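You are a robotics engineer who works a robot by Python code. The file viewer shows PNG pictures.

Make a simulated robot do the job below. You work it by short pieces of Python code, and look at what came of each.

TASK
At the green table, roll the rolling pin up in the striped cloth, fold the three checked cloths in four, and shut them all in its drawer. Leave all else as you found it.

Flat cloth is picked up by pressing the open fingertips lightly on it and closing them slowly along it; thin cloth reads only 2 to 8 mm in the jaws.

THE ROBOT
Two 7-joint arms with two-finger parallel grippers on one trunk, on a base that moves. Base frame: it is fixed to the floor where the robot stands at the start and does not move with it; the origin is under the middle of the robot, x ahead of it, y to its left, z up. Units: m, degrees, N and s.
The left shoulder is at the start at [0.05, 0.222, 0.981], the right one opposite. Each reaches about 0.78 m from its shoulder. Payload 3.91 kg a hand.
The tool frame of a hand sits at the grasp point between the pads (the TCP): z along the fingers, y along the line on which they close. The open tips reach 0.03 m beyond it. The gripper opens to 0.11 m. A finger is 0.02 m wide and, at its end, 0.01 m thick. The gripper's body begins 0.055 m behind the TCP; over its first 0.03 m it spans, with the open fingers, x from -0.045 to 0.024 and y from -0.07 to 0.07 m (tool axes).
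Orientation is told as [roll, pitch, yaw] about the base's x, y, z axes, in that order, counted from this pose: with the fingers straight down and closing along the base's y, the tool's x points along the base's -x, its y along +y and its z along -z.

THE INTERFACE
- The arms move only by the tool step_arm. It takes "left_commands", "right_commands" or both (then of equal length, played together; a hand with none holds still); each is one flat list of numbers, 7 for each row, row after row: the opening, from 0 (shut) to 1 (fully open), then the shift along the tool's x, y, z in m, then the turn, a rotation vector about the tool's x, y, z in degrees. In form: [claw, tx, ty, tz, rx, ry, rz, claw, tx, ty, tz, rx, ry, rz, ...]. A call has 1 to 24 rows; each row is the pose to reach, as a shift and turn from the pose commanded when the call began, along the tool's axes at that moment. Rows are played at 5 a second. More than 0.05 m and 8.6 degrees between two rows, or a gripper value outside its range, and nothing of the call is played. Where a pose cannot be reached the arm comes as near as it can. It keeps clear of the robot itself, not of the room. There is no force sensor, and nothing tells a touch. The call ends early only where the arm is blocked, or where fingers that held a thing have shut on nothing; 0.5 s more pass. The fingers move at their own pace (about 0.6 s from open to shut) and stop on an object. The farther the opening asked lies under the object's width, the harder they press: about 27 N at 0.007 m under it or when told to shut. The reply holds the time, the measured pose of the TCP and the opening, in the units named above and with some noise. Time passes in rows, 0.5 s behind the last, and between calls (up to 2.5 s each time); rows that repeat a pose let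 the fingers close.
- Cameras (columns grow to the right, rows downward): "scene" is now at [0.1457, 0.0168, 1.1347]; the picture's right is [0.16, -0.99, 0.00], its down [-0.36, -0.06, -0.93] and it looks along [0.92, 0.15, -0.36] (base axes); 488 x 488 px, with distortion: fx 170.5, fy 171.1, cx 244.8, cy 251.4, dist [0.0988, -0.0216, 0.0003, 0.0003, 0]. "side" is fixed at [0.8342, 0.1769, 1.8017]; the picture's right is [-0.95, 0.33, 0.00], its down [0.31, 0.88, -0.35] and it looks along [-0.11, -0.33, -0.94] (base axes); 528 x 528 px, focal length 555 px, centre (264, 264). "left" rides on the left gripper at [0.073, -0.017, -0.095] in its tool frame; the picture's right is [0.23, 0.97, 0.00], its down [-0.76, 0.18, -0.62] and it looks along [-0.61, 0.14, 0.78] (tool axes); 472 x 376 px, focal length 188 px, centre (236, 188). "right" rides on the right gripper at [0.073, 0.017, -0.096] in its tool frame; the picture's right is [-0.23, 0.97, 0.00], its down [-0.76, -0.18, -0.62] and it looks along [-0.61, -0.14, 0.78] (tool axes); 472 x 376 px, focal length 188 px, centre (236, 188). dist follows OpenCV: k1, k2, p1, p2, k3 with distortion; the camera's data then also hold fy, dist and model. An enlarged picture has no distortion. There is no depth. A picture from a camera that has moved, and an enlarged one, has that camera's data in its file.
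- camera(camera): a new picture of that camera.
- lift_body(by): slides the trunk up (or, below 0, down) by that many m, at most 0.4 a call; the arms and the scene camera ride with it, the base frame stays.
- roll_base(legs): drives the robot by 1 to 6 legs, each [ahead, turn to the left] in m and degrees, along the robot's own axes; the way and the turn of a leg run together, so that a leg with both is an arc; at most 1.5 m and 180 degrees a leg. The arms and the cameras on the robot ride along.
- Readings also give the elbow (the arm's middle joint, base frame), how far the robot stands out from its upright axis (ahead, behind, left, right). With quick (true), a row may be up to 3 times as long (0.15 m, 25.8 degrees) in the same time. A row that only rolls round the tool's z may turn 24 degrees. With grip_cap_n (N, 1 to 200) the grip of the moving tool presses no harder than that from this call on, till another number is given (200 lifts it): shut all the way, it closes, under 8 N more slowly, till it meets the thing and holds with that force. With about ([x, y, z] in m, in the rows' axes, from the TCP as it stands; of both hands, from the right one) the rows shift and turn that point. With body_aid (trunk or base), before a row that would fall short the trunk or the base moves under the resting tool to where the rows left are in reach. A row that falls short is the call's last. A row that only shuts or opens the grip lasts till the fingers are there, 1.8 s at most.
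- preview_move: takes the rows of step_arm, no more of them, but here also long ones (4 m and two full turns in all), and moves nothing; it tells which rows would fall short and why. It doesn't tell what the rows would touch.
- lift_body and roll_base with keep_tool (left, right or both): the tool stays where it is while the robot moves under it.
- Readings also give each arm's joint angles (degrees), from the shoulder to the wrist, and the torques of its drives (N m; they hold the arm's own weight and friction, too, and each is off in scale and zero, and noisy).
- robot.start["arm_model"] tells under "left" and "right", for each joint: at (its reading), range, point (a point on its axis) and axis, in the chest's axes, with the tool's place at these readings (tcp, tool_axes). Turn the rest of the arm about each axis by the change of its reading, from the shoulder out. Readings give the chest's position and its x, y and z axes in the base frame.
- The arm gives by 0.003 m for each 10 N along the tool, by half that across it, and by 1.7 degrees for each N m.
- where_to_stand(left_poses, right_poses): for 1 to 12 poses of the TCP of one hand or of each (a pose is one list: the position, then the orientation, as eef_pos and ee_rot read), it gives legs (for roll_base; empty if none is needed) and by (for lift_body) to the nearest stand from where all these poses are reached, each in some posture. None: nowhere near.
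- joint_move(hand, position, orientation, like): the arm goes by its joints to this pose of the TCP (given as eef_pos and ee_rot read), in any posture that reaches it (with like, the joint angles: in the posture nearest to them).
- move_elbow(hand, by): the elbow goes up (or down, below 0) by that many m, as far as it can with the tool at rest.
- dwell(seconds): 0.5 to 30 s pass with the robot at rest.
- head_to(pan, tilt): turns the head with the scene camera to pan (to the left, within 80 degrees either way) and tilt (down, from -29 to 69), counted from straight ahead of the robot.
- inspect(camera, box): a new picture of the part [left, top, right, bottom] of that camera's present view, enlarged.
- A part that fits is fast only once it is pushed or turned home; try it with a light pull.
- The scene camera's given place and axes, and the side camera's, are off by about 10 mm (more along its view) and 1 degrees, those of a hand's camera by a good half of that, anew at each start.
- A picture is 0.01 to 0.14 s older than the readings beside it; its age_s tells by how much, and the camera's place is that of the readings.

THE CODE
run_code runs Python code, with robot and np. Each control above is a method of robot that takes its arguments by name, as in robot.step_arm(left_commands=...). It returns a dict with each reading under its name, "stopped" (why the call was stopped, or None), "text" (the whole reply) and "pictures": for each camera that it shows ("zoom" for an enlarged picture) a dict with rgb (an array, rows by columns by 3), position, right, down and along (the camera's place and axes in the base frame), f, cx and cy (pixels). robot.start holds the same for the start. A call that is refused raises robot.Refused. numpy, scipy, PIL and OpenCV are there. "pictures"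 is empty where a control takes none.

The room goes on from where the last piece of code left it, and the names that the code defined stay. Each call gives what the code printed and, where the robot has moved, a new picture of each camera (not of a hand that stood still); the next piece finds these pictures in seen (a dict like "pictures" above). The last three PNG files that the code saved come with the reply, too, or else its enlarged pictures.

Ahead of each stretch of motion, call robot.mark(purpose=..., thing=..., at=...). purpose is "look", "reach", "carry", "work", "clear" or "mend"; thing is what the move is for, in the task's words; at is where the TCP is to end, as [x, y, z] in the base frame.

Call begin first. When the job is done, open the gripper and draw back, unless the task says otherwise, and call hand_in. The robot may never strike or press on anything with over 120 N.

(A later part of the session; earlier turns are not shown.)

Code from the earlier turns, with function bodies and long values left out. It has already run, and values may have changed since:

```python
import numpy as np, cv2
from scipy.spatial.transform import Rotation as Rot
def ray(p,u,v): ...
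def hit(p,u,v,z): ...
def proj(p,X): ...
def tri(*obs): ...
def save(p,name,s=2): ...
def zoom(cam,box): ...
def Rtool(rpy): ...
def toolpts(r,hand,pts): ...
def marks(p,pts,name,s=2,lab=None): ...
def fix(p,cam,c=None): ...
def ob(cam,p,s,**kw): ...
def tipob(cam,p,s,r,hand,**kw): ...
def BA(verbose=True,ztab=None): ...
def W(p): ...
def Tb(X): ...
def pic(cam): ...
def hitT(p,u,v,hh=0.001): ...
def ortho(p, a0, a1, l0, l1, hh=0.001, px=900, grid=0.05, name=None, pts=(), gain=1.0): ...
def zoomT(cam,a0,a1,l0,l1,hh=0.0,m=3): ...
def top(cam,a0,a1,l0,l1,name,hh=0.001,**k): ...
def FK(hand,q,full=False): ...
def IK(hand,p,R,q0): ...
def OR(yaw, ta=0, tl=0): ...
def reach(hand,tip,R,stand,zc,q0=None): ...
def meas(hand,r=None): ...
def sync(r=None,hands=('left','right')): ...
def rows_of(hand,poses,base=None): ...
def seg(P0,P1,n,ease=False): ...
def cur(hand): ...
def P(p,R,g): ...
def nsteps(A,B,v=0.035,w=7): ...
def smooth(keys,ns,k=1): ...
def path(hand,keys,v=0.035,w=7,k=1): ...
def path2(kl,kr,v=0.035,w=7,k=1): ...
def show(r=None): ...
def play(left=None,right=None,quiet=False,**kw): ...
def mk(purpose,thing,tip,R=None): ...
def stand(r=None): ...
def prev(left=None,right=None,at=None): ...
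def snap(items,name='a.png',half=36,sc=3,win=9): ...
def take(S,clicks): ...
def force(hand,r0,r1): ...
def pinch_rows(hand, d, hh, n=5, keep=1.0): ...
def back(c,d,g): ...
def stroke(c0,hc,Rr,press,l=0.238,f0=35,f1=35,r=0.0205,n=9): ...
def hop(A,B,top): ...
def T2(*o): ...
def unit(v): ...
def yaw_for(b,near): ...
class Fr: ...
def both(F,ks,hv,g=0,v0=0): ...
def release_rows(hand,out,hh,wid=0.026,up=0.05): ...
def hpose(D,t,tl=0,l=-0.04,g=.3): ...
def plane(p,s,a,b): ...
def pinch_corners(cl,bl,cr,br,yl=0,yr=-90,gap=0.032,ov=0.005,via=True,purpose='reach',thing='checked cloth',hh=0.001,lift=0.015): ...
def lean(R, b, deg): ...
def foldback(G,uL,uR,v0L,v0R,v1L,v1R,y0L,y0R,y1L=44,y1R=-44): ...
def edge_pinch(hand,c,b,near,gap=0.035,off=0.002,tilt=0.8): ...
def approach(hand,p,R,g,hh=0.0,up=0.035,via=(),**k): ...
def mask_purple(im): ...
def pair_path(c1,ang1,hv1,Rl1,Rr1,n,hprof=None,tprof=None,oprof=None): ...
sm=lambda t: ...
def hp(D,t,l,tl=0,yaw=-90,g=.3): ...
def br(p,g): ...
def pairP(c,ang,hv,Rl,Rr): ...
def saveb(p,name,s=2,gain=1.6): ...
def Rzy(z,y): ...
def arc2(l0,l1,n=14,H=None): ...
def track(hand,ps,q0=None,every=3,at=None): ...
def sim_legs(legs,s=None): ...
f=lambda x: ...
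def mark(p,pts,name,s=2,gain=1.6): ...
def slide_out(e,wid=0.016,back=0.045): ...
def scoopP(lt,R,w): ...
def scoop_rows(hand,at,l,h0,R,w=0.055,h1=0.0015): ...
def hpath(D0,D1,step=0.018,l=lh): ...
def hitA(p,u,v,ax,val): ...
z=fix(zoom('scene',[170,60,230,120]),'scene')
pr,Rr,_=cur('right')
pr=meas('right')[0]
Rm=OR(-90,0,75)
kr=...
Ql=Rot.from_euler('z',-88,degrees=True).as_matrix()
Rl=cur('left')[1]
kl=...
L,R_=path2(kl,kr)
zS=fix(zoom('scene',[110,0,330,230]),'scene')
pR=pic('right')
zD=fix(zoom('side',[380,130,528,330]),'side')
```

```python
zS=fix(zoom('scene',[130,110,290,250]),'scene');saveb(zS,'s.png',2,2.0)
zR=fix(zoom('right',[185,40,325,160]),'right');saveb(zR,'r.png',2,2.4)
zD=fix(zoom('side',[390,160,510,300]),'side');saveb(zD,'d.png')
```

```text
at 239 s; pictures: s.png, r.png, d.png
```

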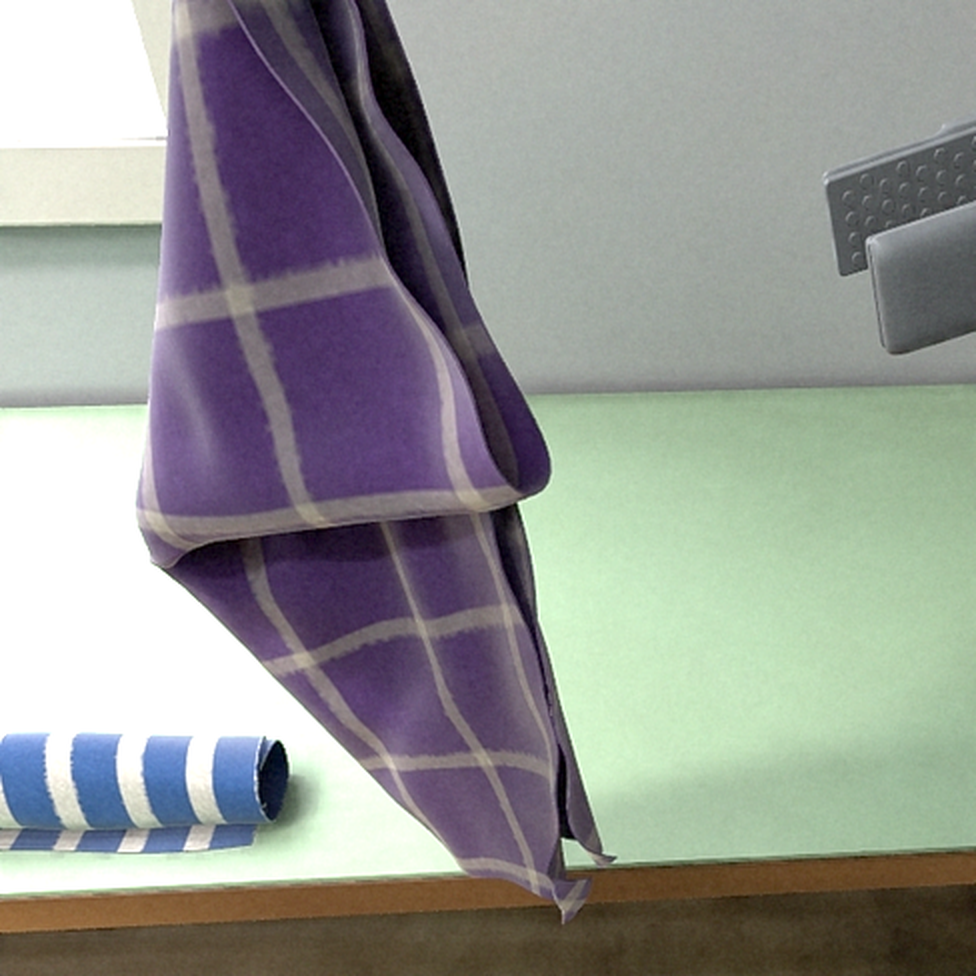

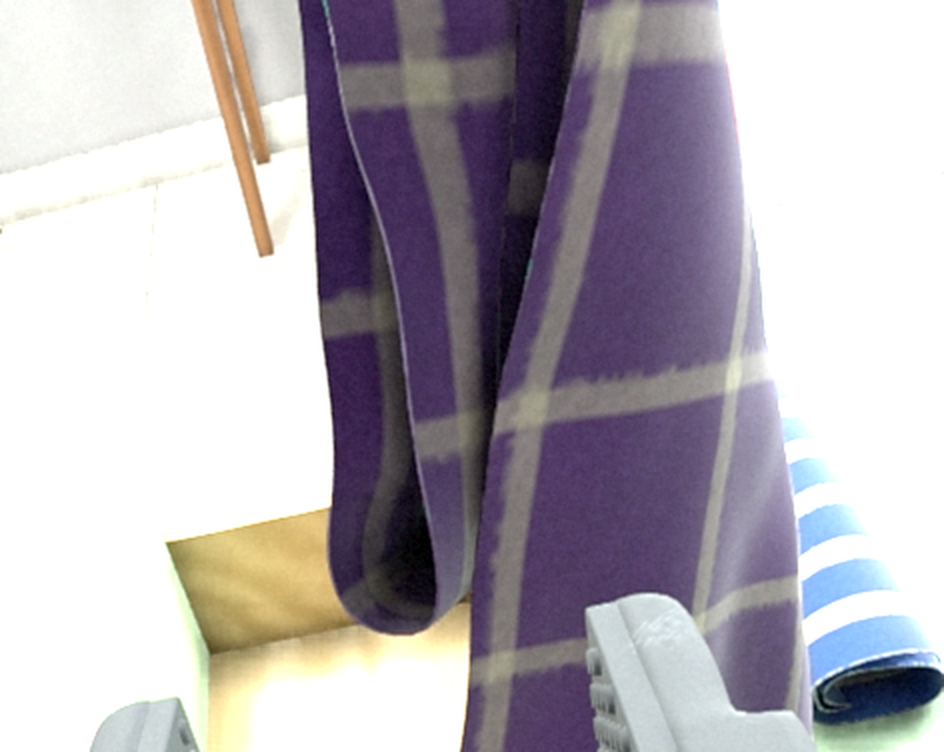

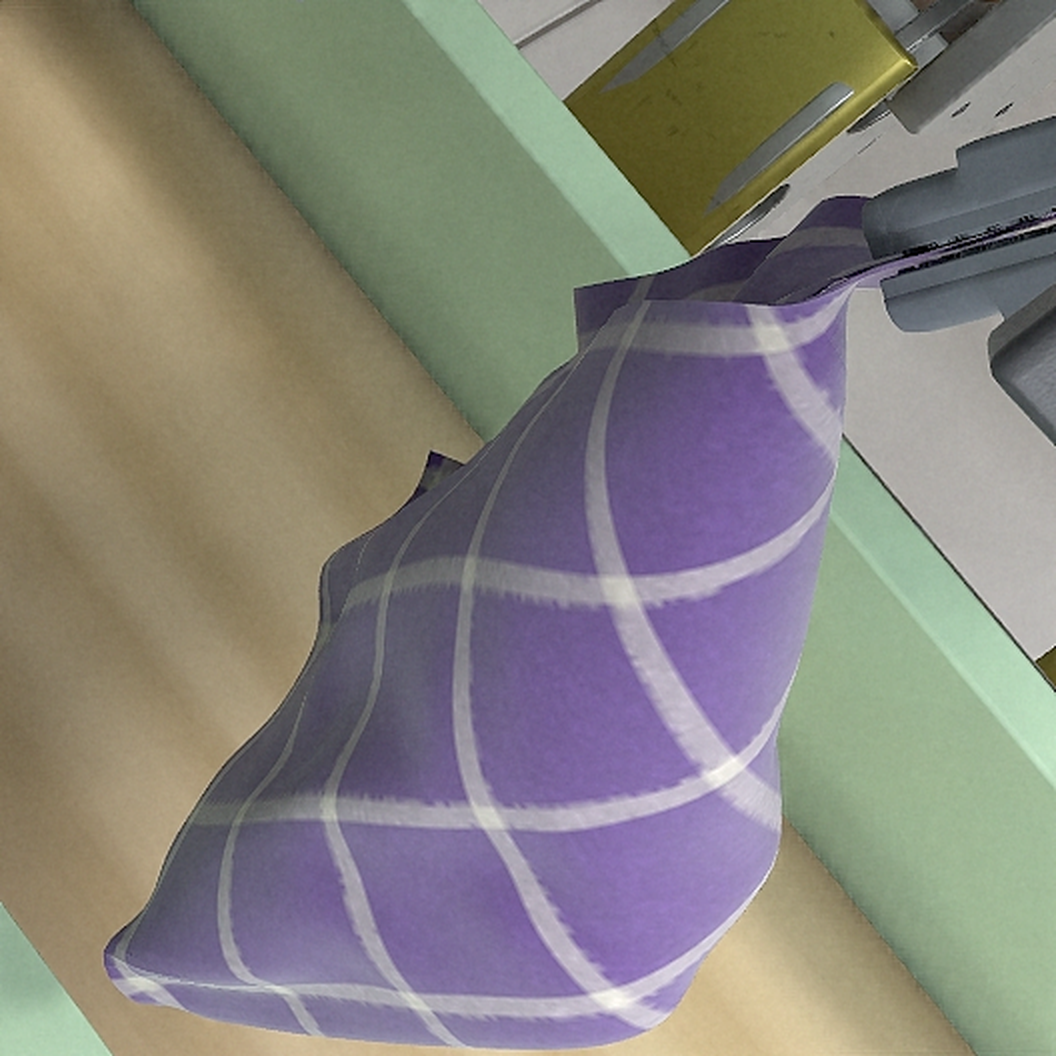

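```python
for s,d in [((525,497),(380,632)),((545,485),(430,622)),((500,470),(330,560)),((550,470),(437,580)),((390,270),(322,320)),((490,340),(415,445)),((470,497),(372,580))]:
    print(s,d,T2((zS,2,*s),(zR,2,*d)))
print('side M',T2((zR,2,425,628),(zD,2,575,290)),T2((zS,2,545,485),(zD,2,575,290)))
print('long hem',T2((zR,2,580,45),(zD,2,590,345)),T2((zR,2,497,415),(zD,2,590,345)),T2((zR,2,497,415),(zS,2,530,610)),T2((zR,2,472,670),(zS,2,530,610)))
print('top crossing',T2((zR,2,615,45),(zD,2,635,335)),T2((zR,2,533,408),(zD,2,635,335)))
print('B',T2((zS,2,615,860),(zD,2,432,455)),T2((zS,2,590,882),(zD,2,432,455)))
print('fold line',T2((zS,2,315,520),(zS,2,315,520)) if 0 else '',T2((zS,2,160,565),(zD,2,655,1028)))
```

```text
(525, 497) (380, 632) (array([-0.1074, -0.0875,  0.2147]), [0.0003, 0.0003])
(545, 485) (430, 622) (array([-0.0983, -0.0908,  0.2151]), [0.0021, 0.0021])
(500, 470) (330, 560) (array([-0.1142, -0.082 ,  0.2259]), [0.0025, 0.0025])
(550, 470) (437, 580) (array([-0.0964, -0.0906,  0.2205]), [0.0049, 0.0049])
(390, 270) (322, 320) (array([-0.1064, -0.0651,  0.2625]), [0.0002, 0.0002])
(490, 340) (415, 445) (array([-0.0949, -0.0821,  0.2463]), [0.0011, 0.0011])
(470, 497) (372, 580) (array([-0.1078, -0.0743,  0.2157]), [0.0009, 0.0009])
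side M (array([-0.0982, -0.0924,  0.2176]), [0.0006, 0.0006]) (array([-0.0997, -0.0927,  0.2141]), [0.0006, 0.0006])
long hem (array([-0.057 , -0.0657,  0.2886]), [0.0061, 0.0061]) (array([-0.0787, -0.0754,  0.2442]), [0.002, 0.002]) (array([-0.0915, -0.0705,  0.2081]), [0.0317, 0.0317]) (array([-0.0941, -0.0798,  0.1844]), [0.0077, 0.0077])
top crossing (array([-0.0574, -0.0638,  0.2903]), [0.0002, 0.0002]) (array([-0.0783, -0.0736,  0.2473]), [0.0048, 0.0048])
B (array([-0.1122, -0.1025,  0.1017]), [0.0007, 0.0007]) (array([-0.1152, -0.0989,  0.0969]), [0.0038, 0.0038])
fold line  (array([-0.0367,  0.035 ,  0.166 ]), [0.0013, 0.0013])
at 239 s; pictures: none, as the robot has not moved
```

```python
t=np.radians(14);dh=unit([0.12,1,0])
Rm2=Rzy(dh*np.cos(t)+[0,0,-np.sin(t)],[1,-0.12,0])
mt=np.array([-0.1045,-0.067,0.220])
R_=path('right',[P(mt-0.05*Rm2[:,2],Rm2,0.26)],v=0.025)
R_+=seg(R_[-1],P(mt,Rm2,0.26),5,True)
play(right=R_)
zS=fix(zoom('scene',[160,130,260,230]),'scene');saveb(zS,'s.png',2,2.0)
zR=fix(zoom('right',[185,80,305,190]),'right');saveb(zR,'r.png',2,2.4)
```

```text
left tip [-0.0801 -0.0397  0.3403] err mm [-0.1  0.3  0.3] deg 0.3 w 0.002 q [ 139   26 -102   74  -38   95   42] tq [9.94, -0.3, 3.84, -2.79, 0.17, -0.46, -0.1]
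right tip [-0.1064 -0.0632  0.2269] err mm [-1.9  3.8  6.9] deg 1.3 w 0.0282 q [ 74  45 -59 121 -73  39 -18] tq [11.68, 0.39, 5.67, -0.09, 0.21, -0.97, 0.07]
t 241.4 stopped None chest [0.0419, -0.1924, 1.0431]
at 242 s; pictures: scene, right, side, s.png, r.png
```

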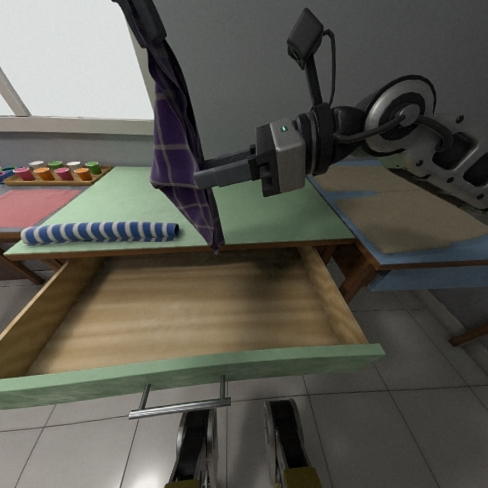

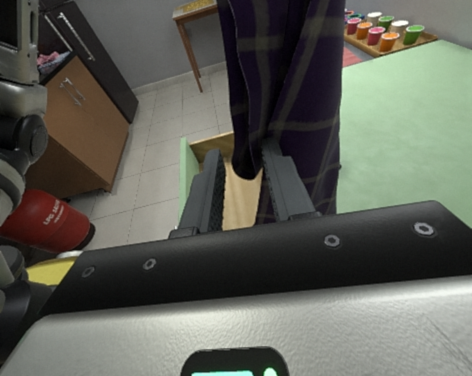

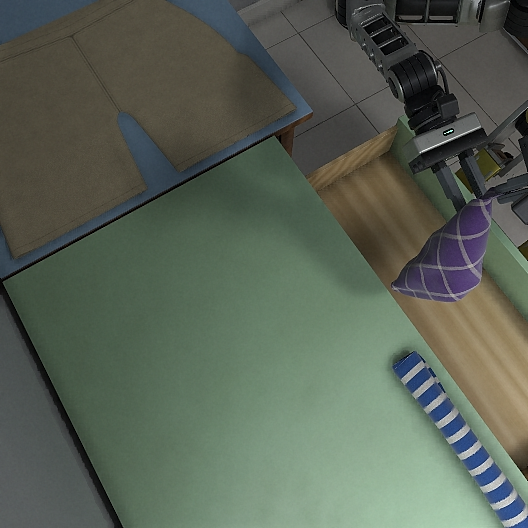

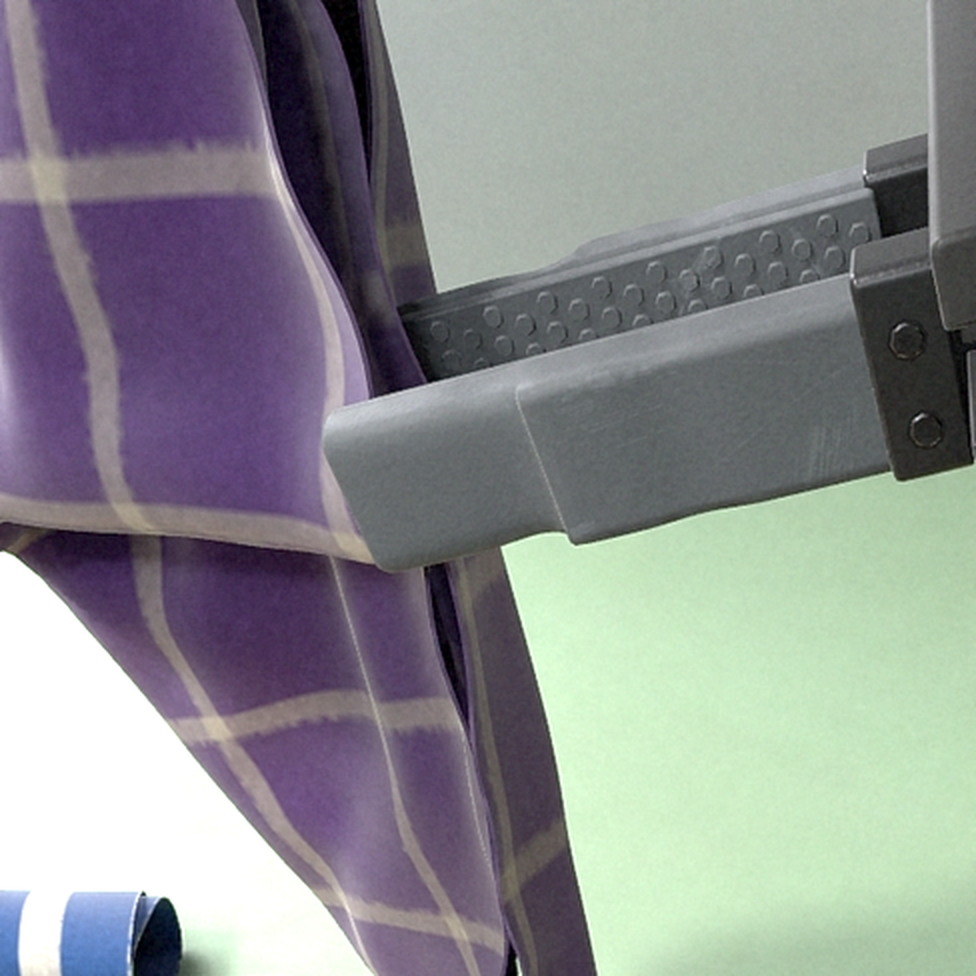

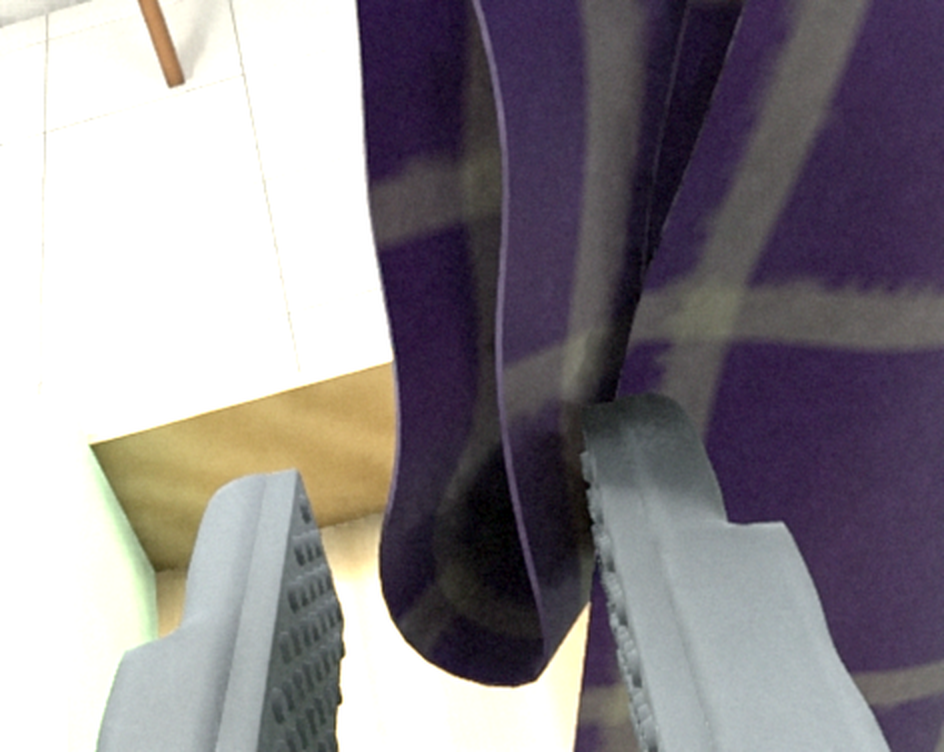

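```python
sync(hands=('right',))
p,R,g=cur('right');p=p+[0.001,0.002,-0.004]
play(right=[P(p,R,0.17),P(p,R,0.11),P(p,R,0),P(p,R,0)])
zS=fix(zoom('scene',[160,130,260,230]),'scene');saveb(zS,'s.png',2,2.0)
zR=fix(zoom('right',[185,80,305,190]),'right');saveb(zR,'r.png',2,2.4)
print(np.linalg.norm(cur('left')[0]-cur('right')[0]))
```

```text
left tip [-0.0801 -0.0398  0.3402] err mm [-0.1  0.2  0.2] deg 0.3 w 0.002 q [ 139   26 -102   74  -38   95   42] tq [10.14, -0.86, 3.95, -2.8, 0.16, -0.5, -0.1]
right tip [-0.1052 -0.0617  0.2225] err mm [ 0.2 -0.5 -0.3] deg 0.1 w 0.002 q [ 73  45 -59 121 -73  38 -18] tq [11.4, 0.37, 5.54, 0.23, 0.22, -0.9, 0.03]
t 244.4 stopped None chest [0.0419, -0.1924, 1.0431]
0.1217094904365449
at 245 s; pictures: scene, right, side, s.png, r.png
```

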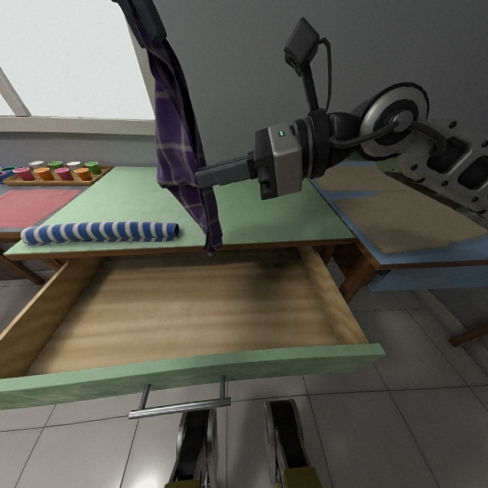

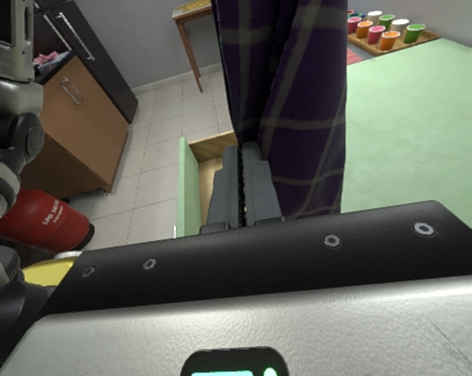

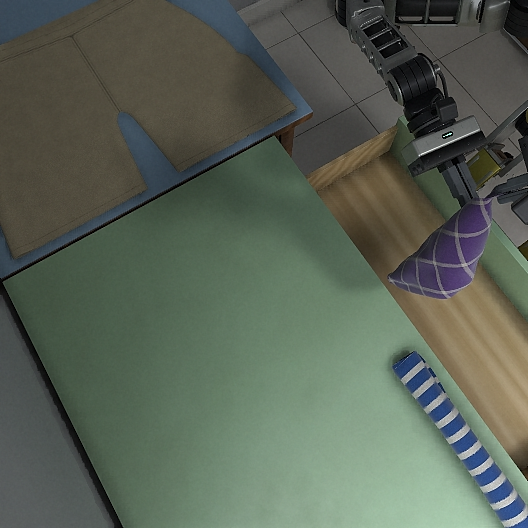

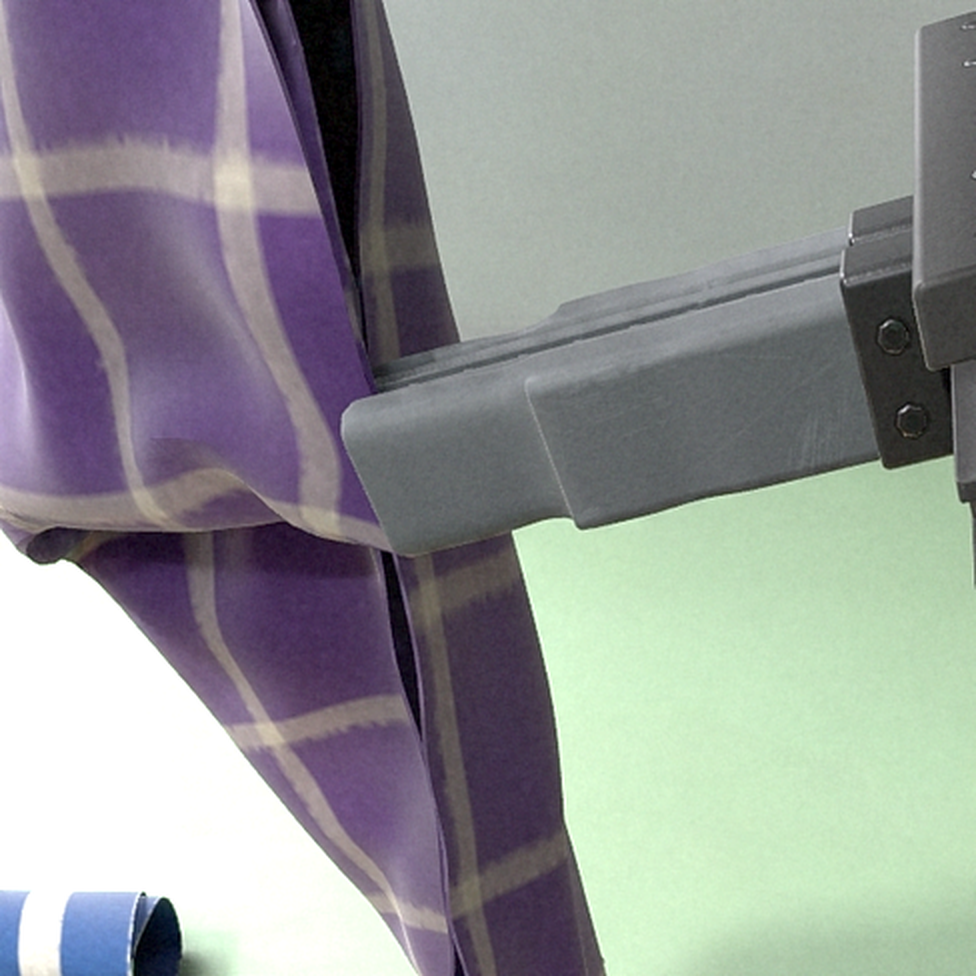

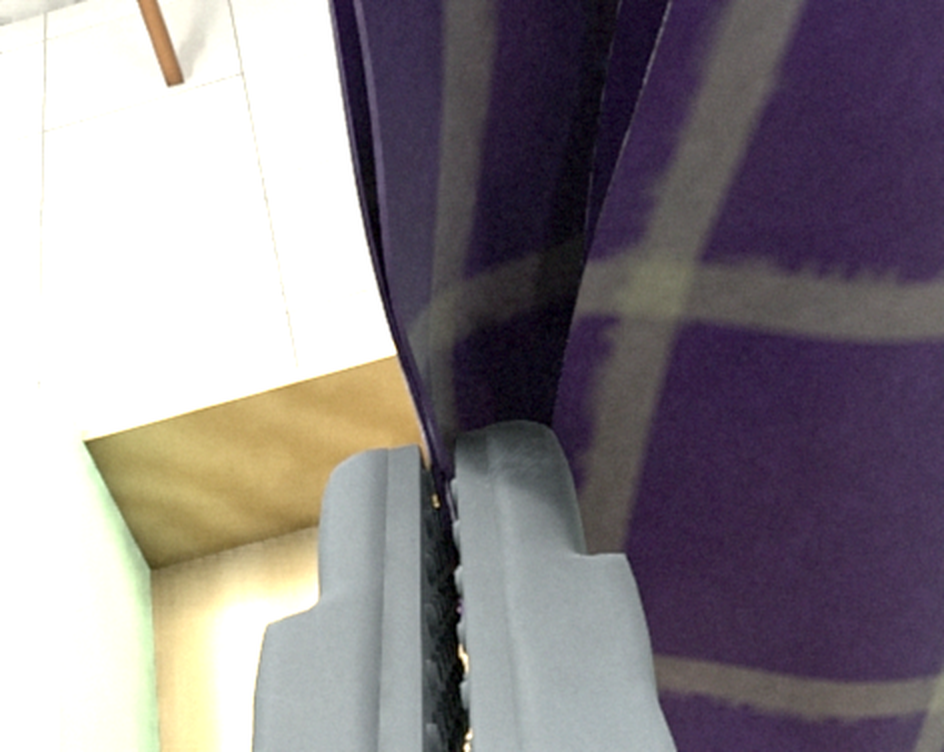

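```python
p,R,g=cur('right');y=R[:,1]*np.sign(R[0,1]);z=R[:,2]
p1=p-y*0.009
mk('mend','fold end of the purple checked cloth',p1+z*0.006,R)
play(right=[P(p-y*0.005,R,0.012/0.11),P(p1,R,0.018/0.11),P(p1+z*0.003,R,0.018/0.11),P(p1+z*0.006+[0,0,0.001],R,0.018/0.11)])
zS=fix(zoom('scene',[160,130,260,230]),'scene');saveb(zS,'s.png',2,2.0)
zR=fix(zoom('right',[185,80,305,190]),'right');saveb(zR,'r.png',2,2.4)
```

```text
left tip [-0.08   -0.0396  0.3401] err mm [-0.   0.4  0.1] deg 0.3 w 0.002 q [ 139   26 -102   74  -38   95   42] tq [10.71, -1.44, 4.0, -2.78, 0.22, -0.33, -0.14]
right tip [-0.1139 -0.055   0.2223] err mm [-0.3 -0.6  0.1] deg 0.1 w 0.018 q [ 76  45 -62 122 -75  36 -16] tq [11.73, 0.03, 5.7, -0.54, 0.26, -0.96, 0.09]
t 245.8 stopped None chest [0.0419, -0.1924, 1.0415]
at 247 s; pictures: scene, right, side, s.png, r.png
```

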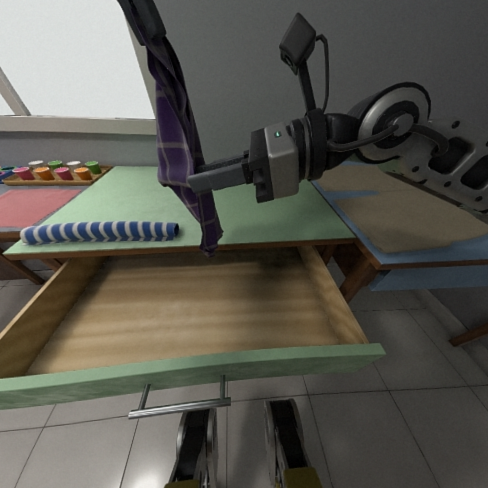

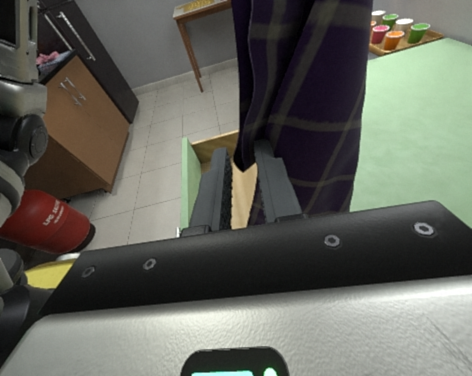

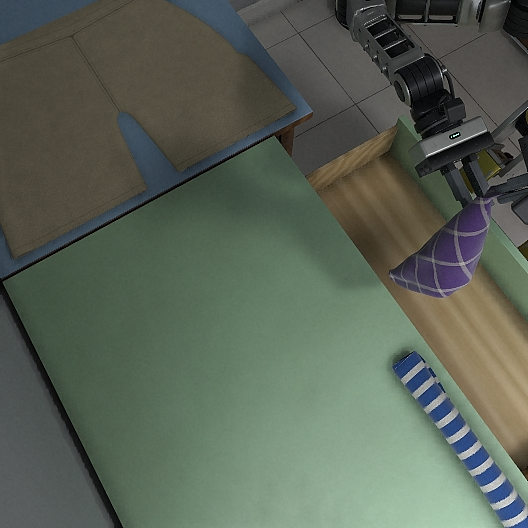

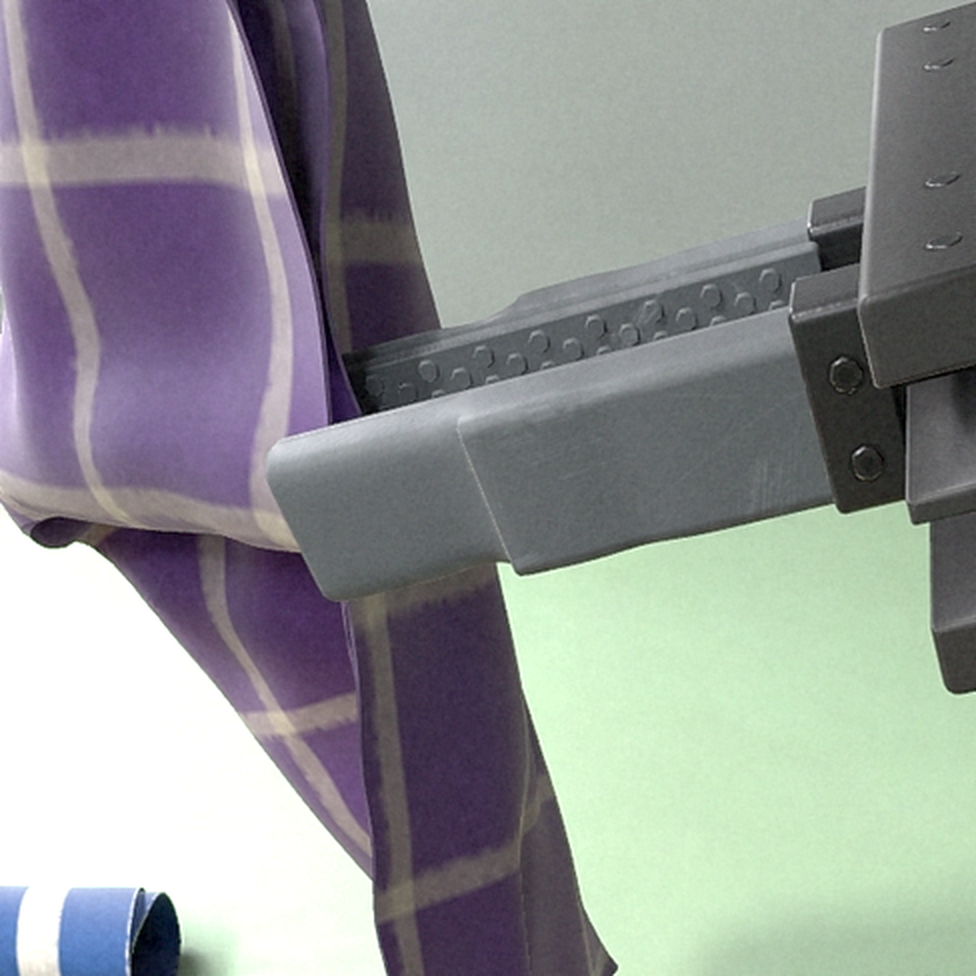

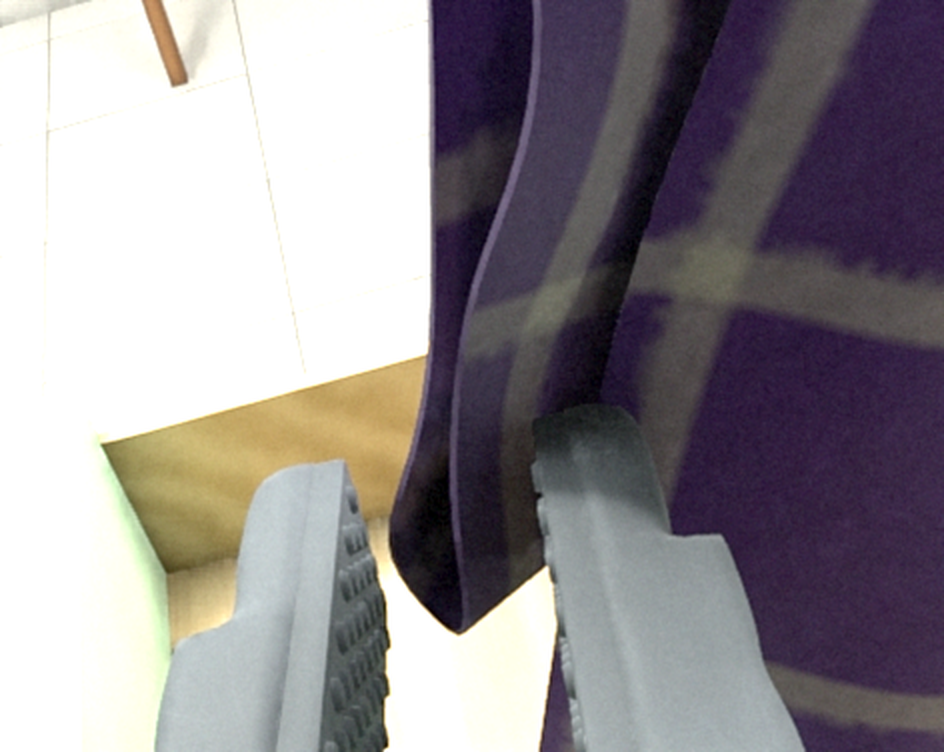

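```python
p,R,g=cur('right')
p1=p-z*0.027-y*0.003
play(right=seg(cur('right'),P(p1,R,0.02/0.11),4,True))
```

```text
left tip [-0.0801 -0.0397  0.3402] err mm [-0.1  0.3  0.2] deg 0.3 w 0.002 q [ 139   26 -102   74  -38   95   42] tq [10.29, -0.9, 3.67, -2.71, 0.13, -0.46, -0.09]
right tip [-0.1196 -0.0802  0.2291] err mm [ 0.1 -0.2  0.2] deg 0.1 w 0.018 q [ 74  50 -58 124 -69  38 -19] tq [10.49, 1.06, 5.87, 0.09, 0.31, -0.89, 0.06]
t 247.7 stopped None chest [0.042, -0.1924, 1.0417]
at 248 s; pictures: scene, right, side
```

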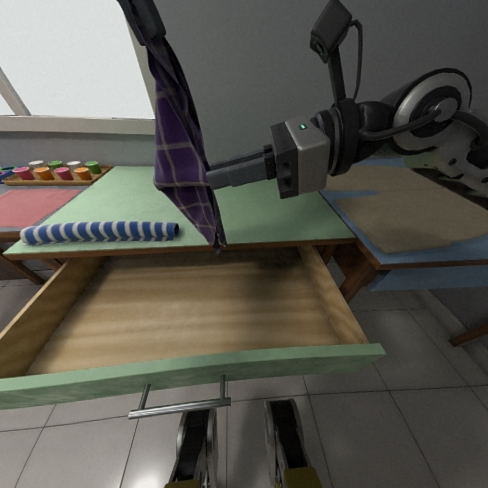

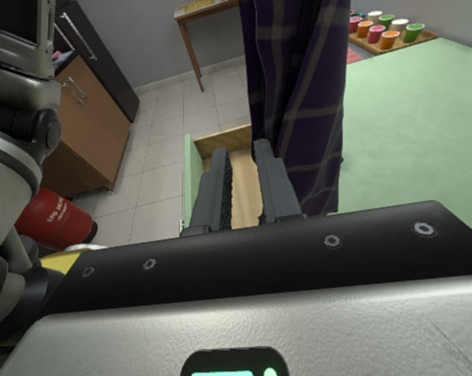

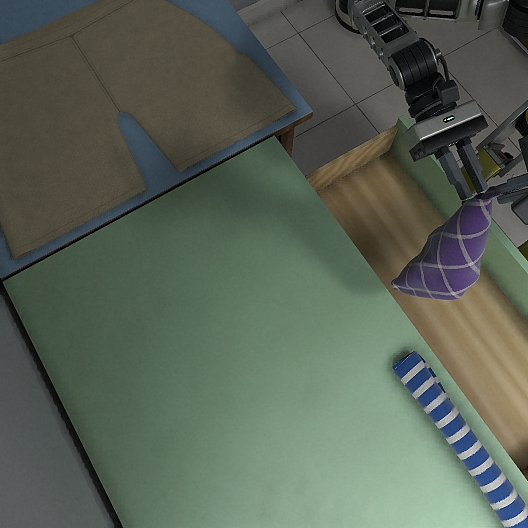

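```python
zS=fix(zoom('scene',[160,130,260,230]),'scene');saveb(zS,'s.png',2,2.0)
zR=fix(zoom('right',[185,80,305,190]),'right');saveb(zR,'r.png',2,2.4)
```

```text
at 249 s; pictures: s.png, r.png
```

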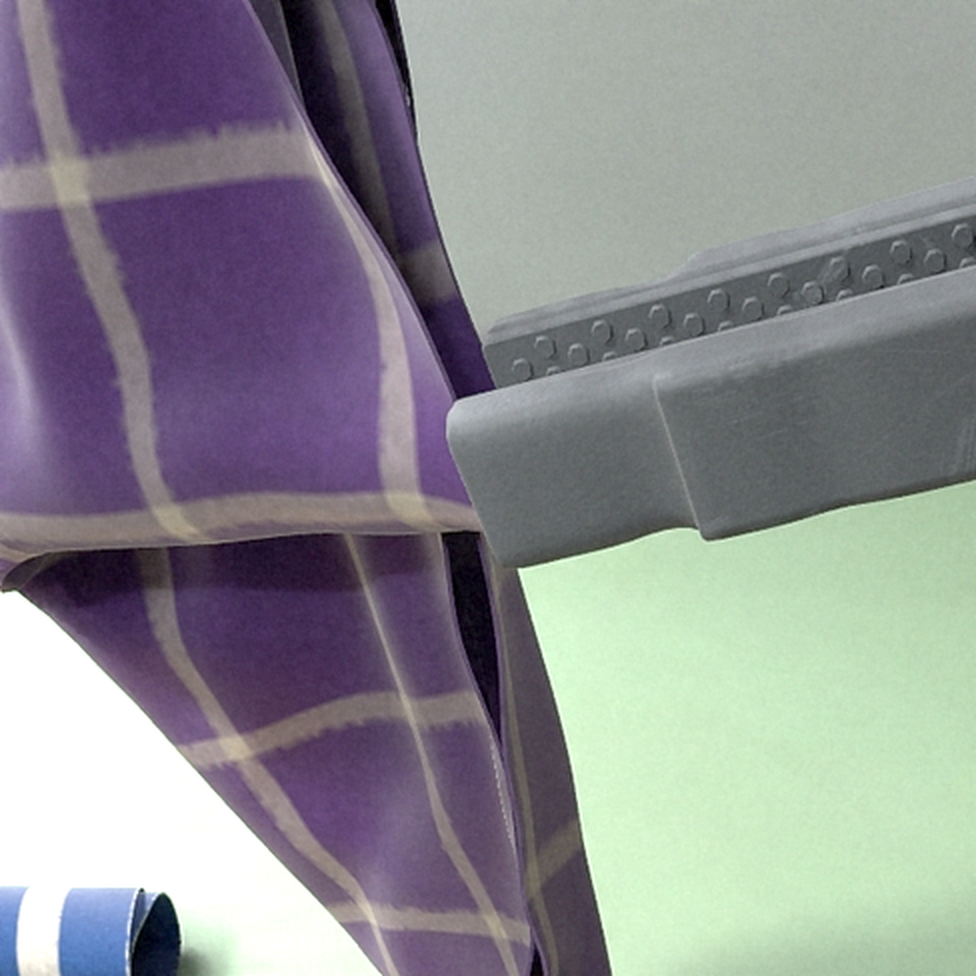

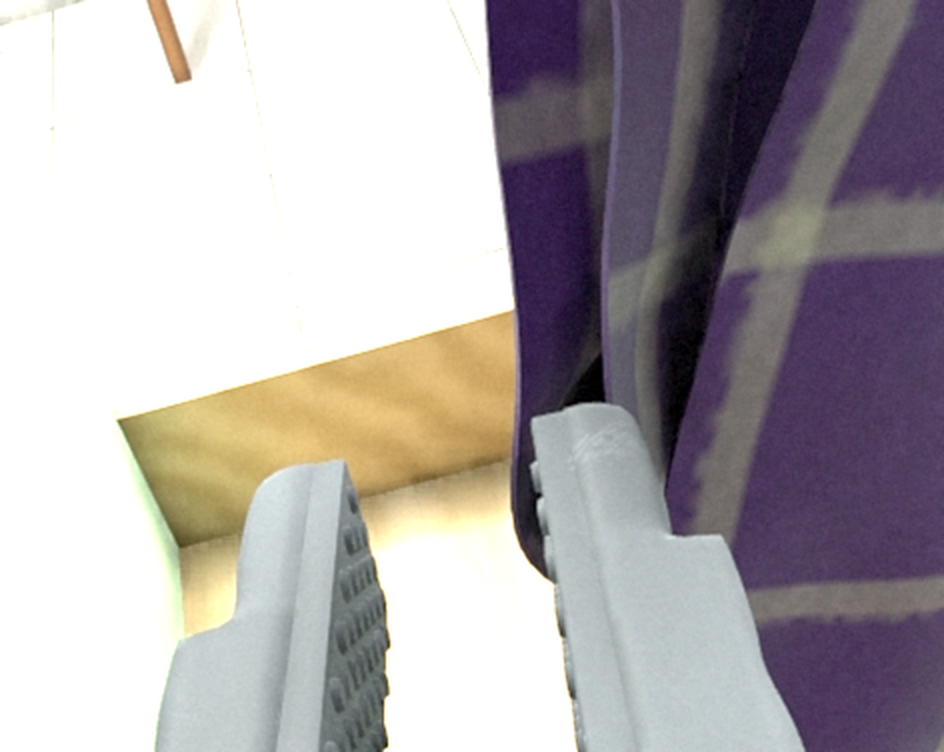

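```python
p,R,g=cur('right');R=Rm2
R_=path('right',[P(p-z*0.016+[0.004,0,0.004],R,0.22),P((-0.103,-0.094,0.262),R,0.245)],v=0.015)
R_+=seg(R_[-1],P((-0.101,-0.052,0.259),R,0.245),4,True)
mk('mend','fold end of the purple checked cloth',(-0.105,-0.066,0.222),R)
play(right=R_)
zS=fix(zoom('scene',[150,100,250,200]),'scene');saveb(zS,'s.png',2,2.0)
zR=fix(zoom('right',[185,90,325,220]),'right');saveb(zR,'r.png',2,2.4)
```

```text
left tip [-0.0801 -0.0398  0.3402] err mm [-0.1  0.2  0.2] deg 0.3 w 0.002 q [ 139   26 -102   74  -38   95   42] tq [10.12, -0.4, 3.81, -2.71, 0.17, -0.46, -0.1]
right tip [-0.1007 -0.0516  0.2585] err mm [ 0.3  0.4 -0.5] deg 0.3 w 0.0272 q [ 80  42 -60 118 -72  39 -12] tq [12.07, 0.18, 5.62, -0.44, 0.14, -1.04, 0.07]
t 250.8 stopped None chest [0.0419, -0.1924, 1.0417]
at 252 s; pictures: scene, right, side, s.png, r.png
```

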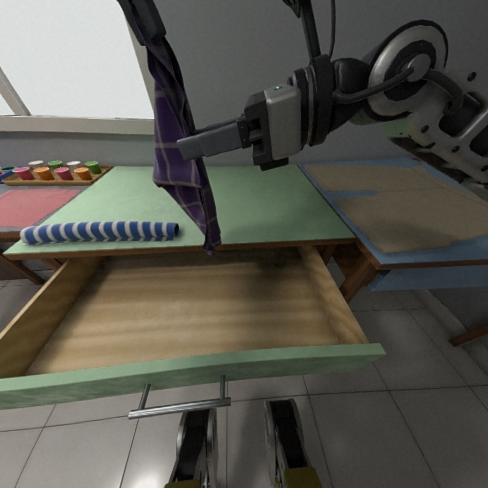

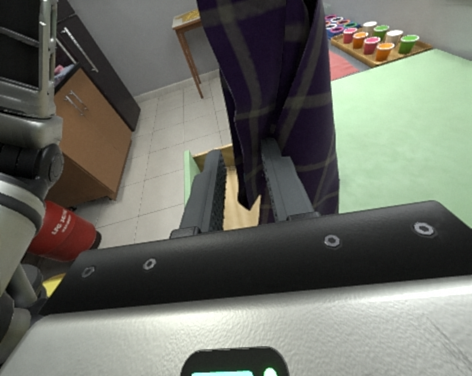

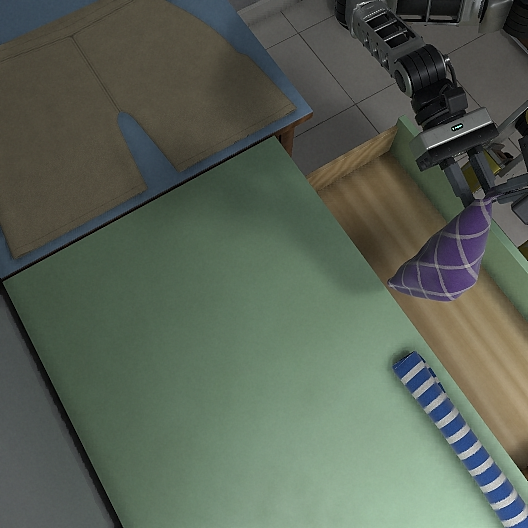

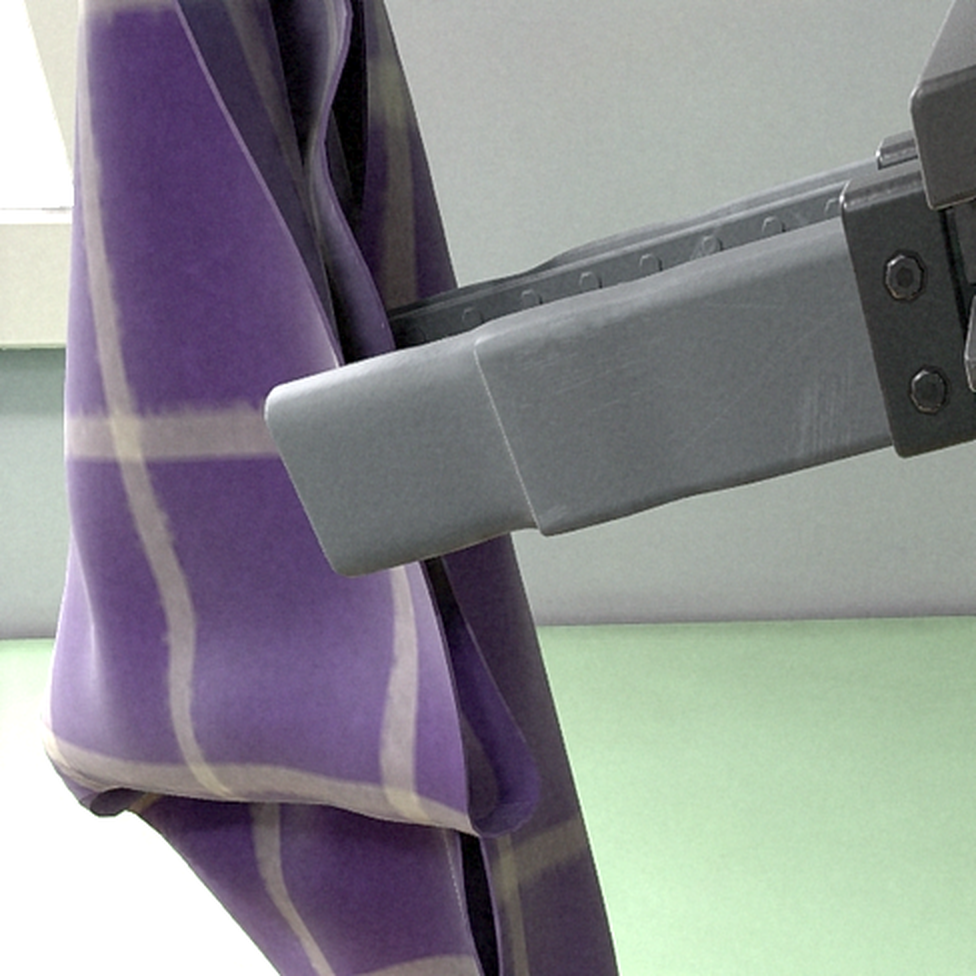

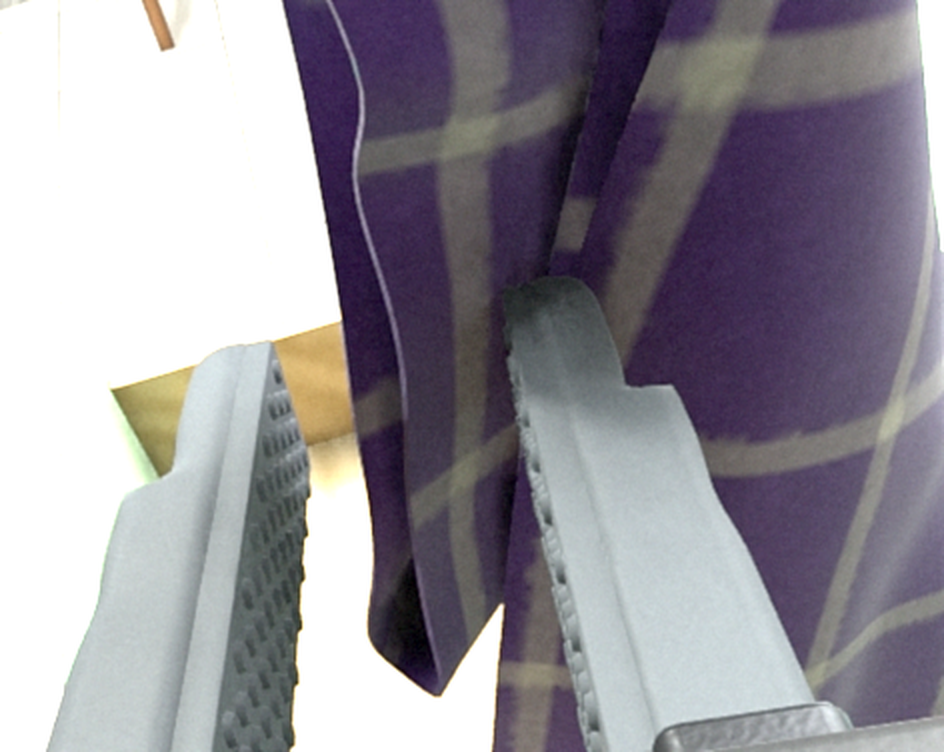

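```python
print(T2((zS,2,500,835),(zR,2,437,693)))
R_=seg(cur('right'),P((-0.1035,-0.061,0.2215),Rm2,0.2),5,True)
play(right=R_)
zS=fix(zoom('scene',[160,130,260,230]),'scene');saveb(zS,'s.png',2,2.0)
zR=fix(zoom('right',[185,80,305,190]),'right');saveb(zR,'r.png',2,2.4)
```

```text
(array([-0.108 , -0.0651,  0.2066]), [0.0009, 0.0009])
left tip [-0.0801 -0.0398  0.3402] err mm [-0.1  0.2  0.2] deg 0.3 w 0.002 q [ 139   26 -102   74  -38   95   42] tq [10.1, -1.03, 3.9, -2.64, 0.15, -0.45, -0.12]
right tip [-0.1034 -0.0613  0.2212] err mm [ 0.1 -0.3 -0.3] deg 0.4 w 0.0211 q [ 74  45 -60 121 -73  37 -17] tq [11.32, -0.1, 5.86, -0.12, 0.23, -0.89, 0.08]
t 254.2 stopped None chest [0.0419, -0.1924, 1.0417]
at 255 s; pictures: scene, right, side, s.png, r.png
```

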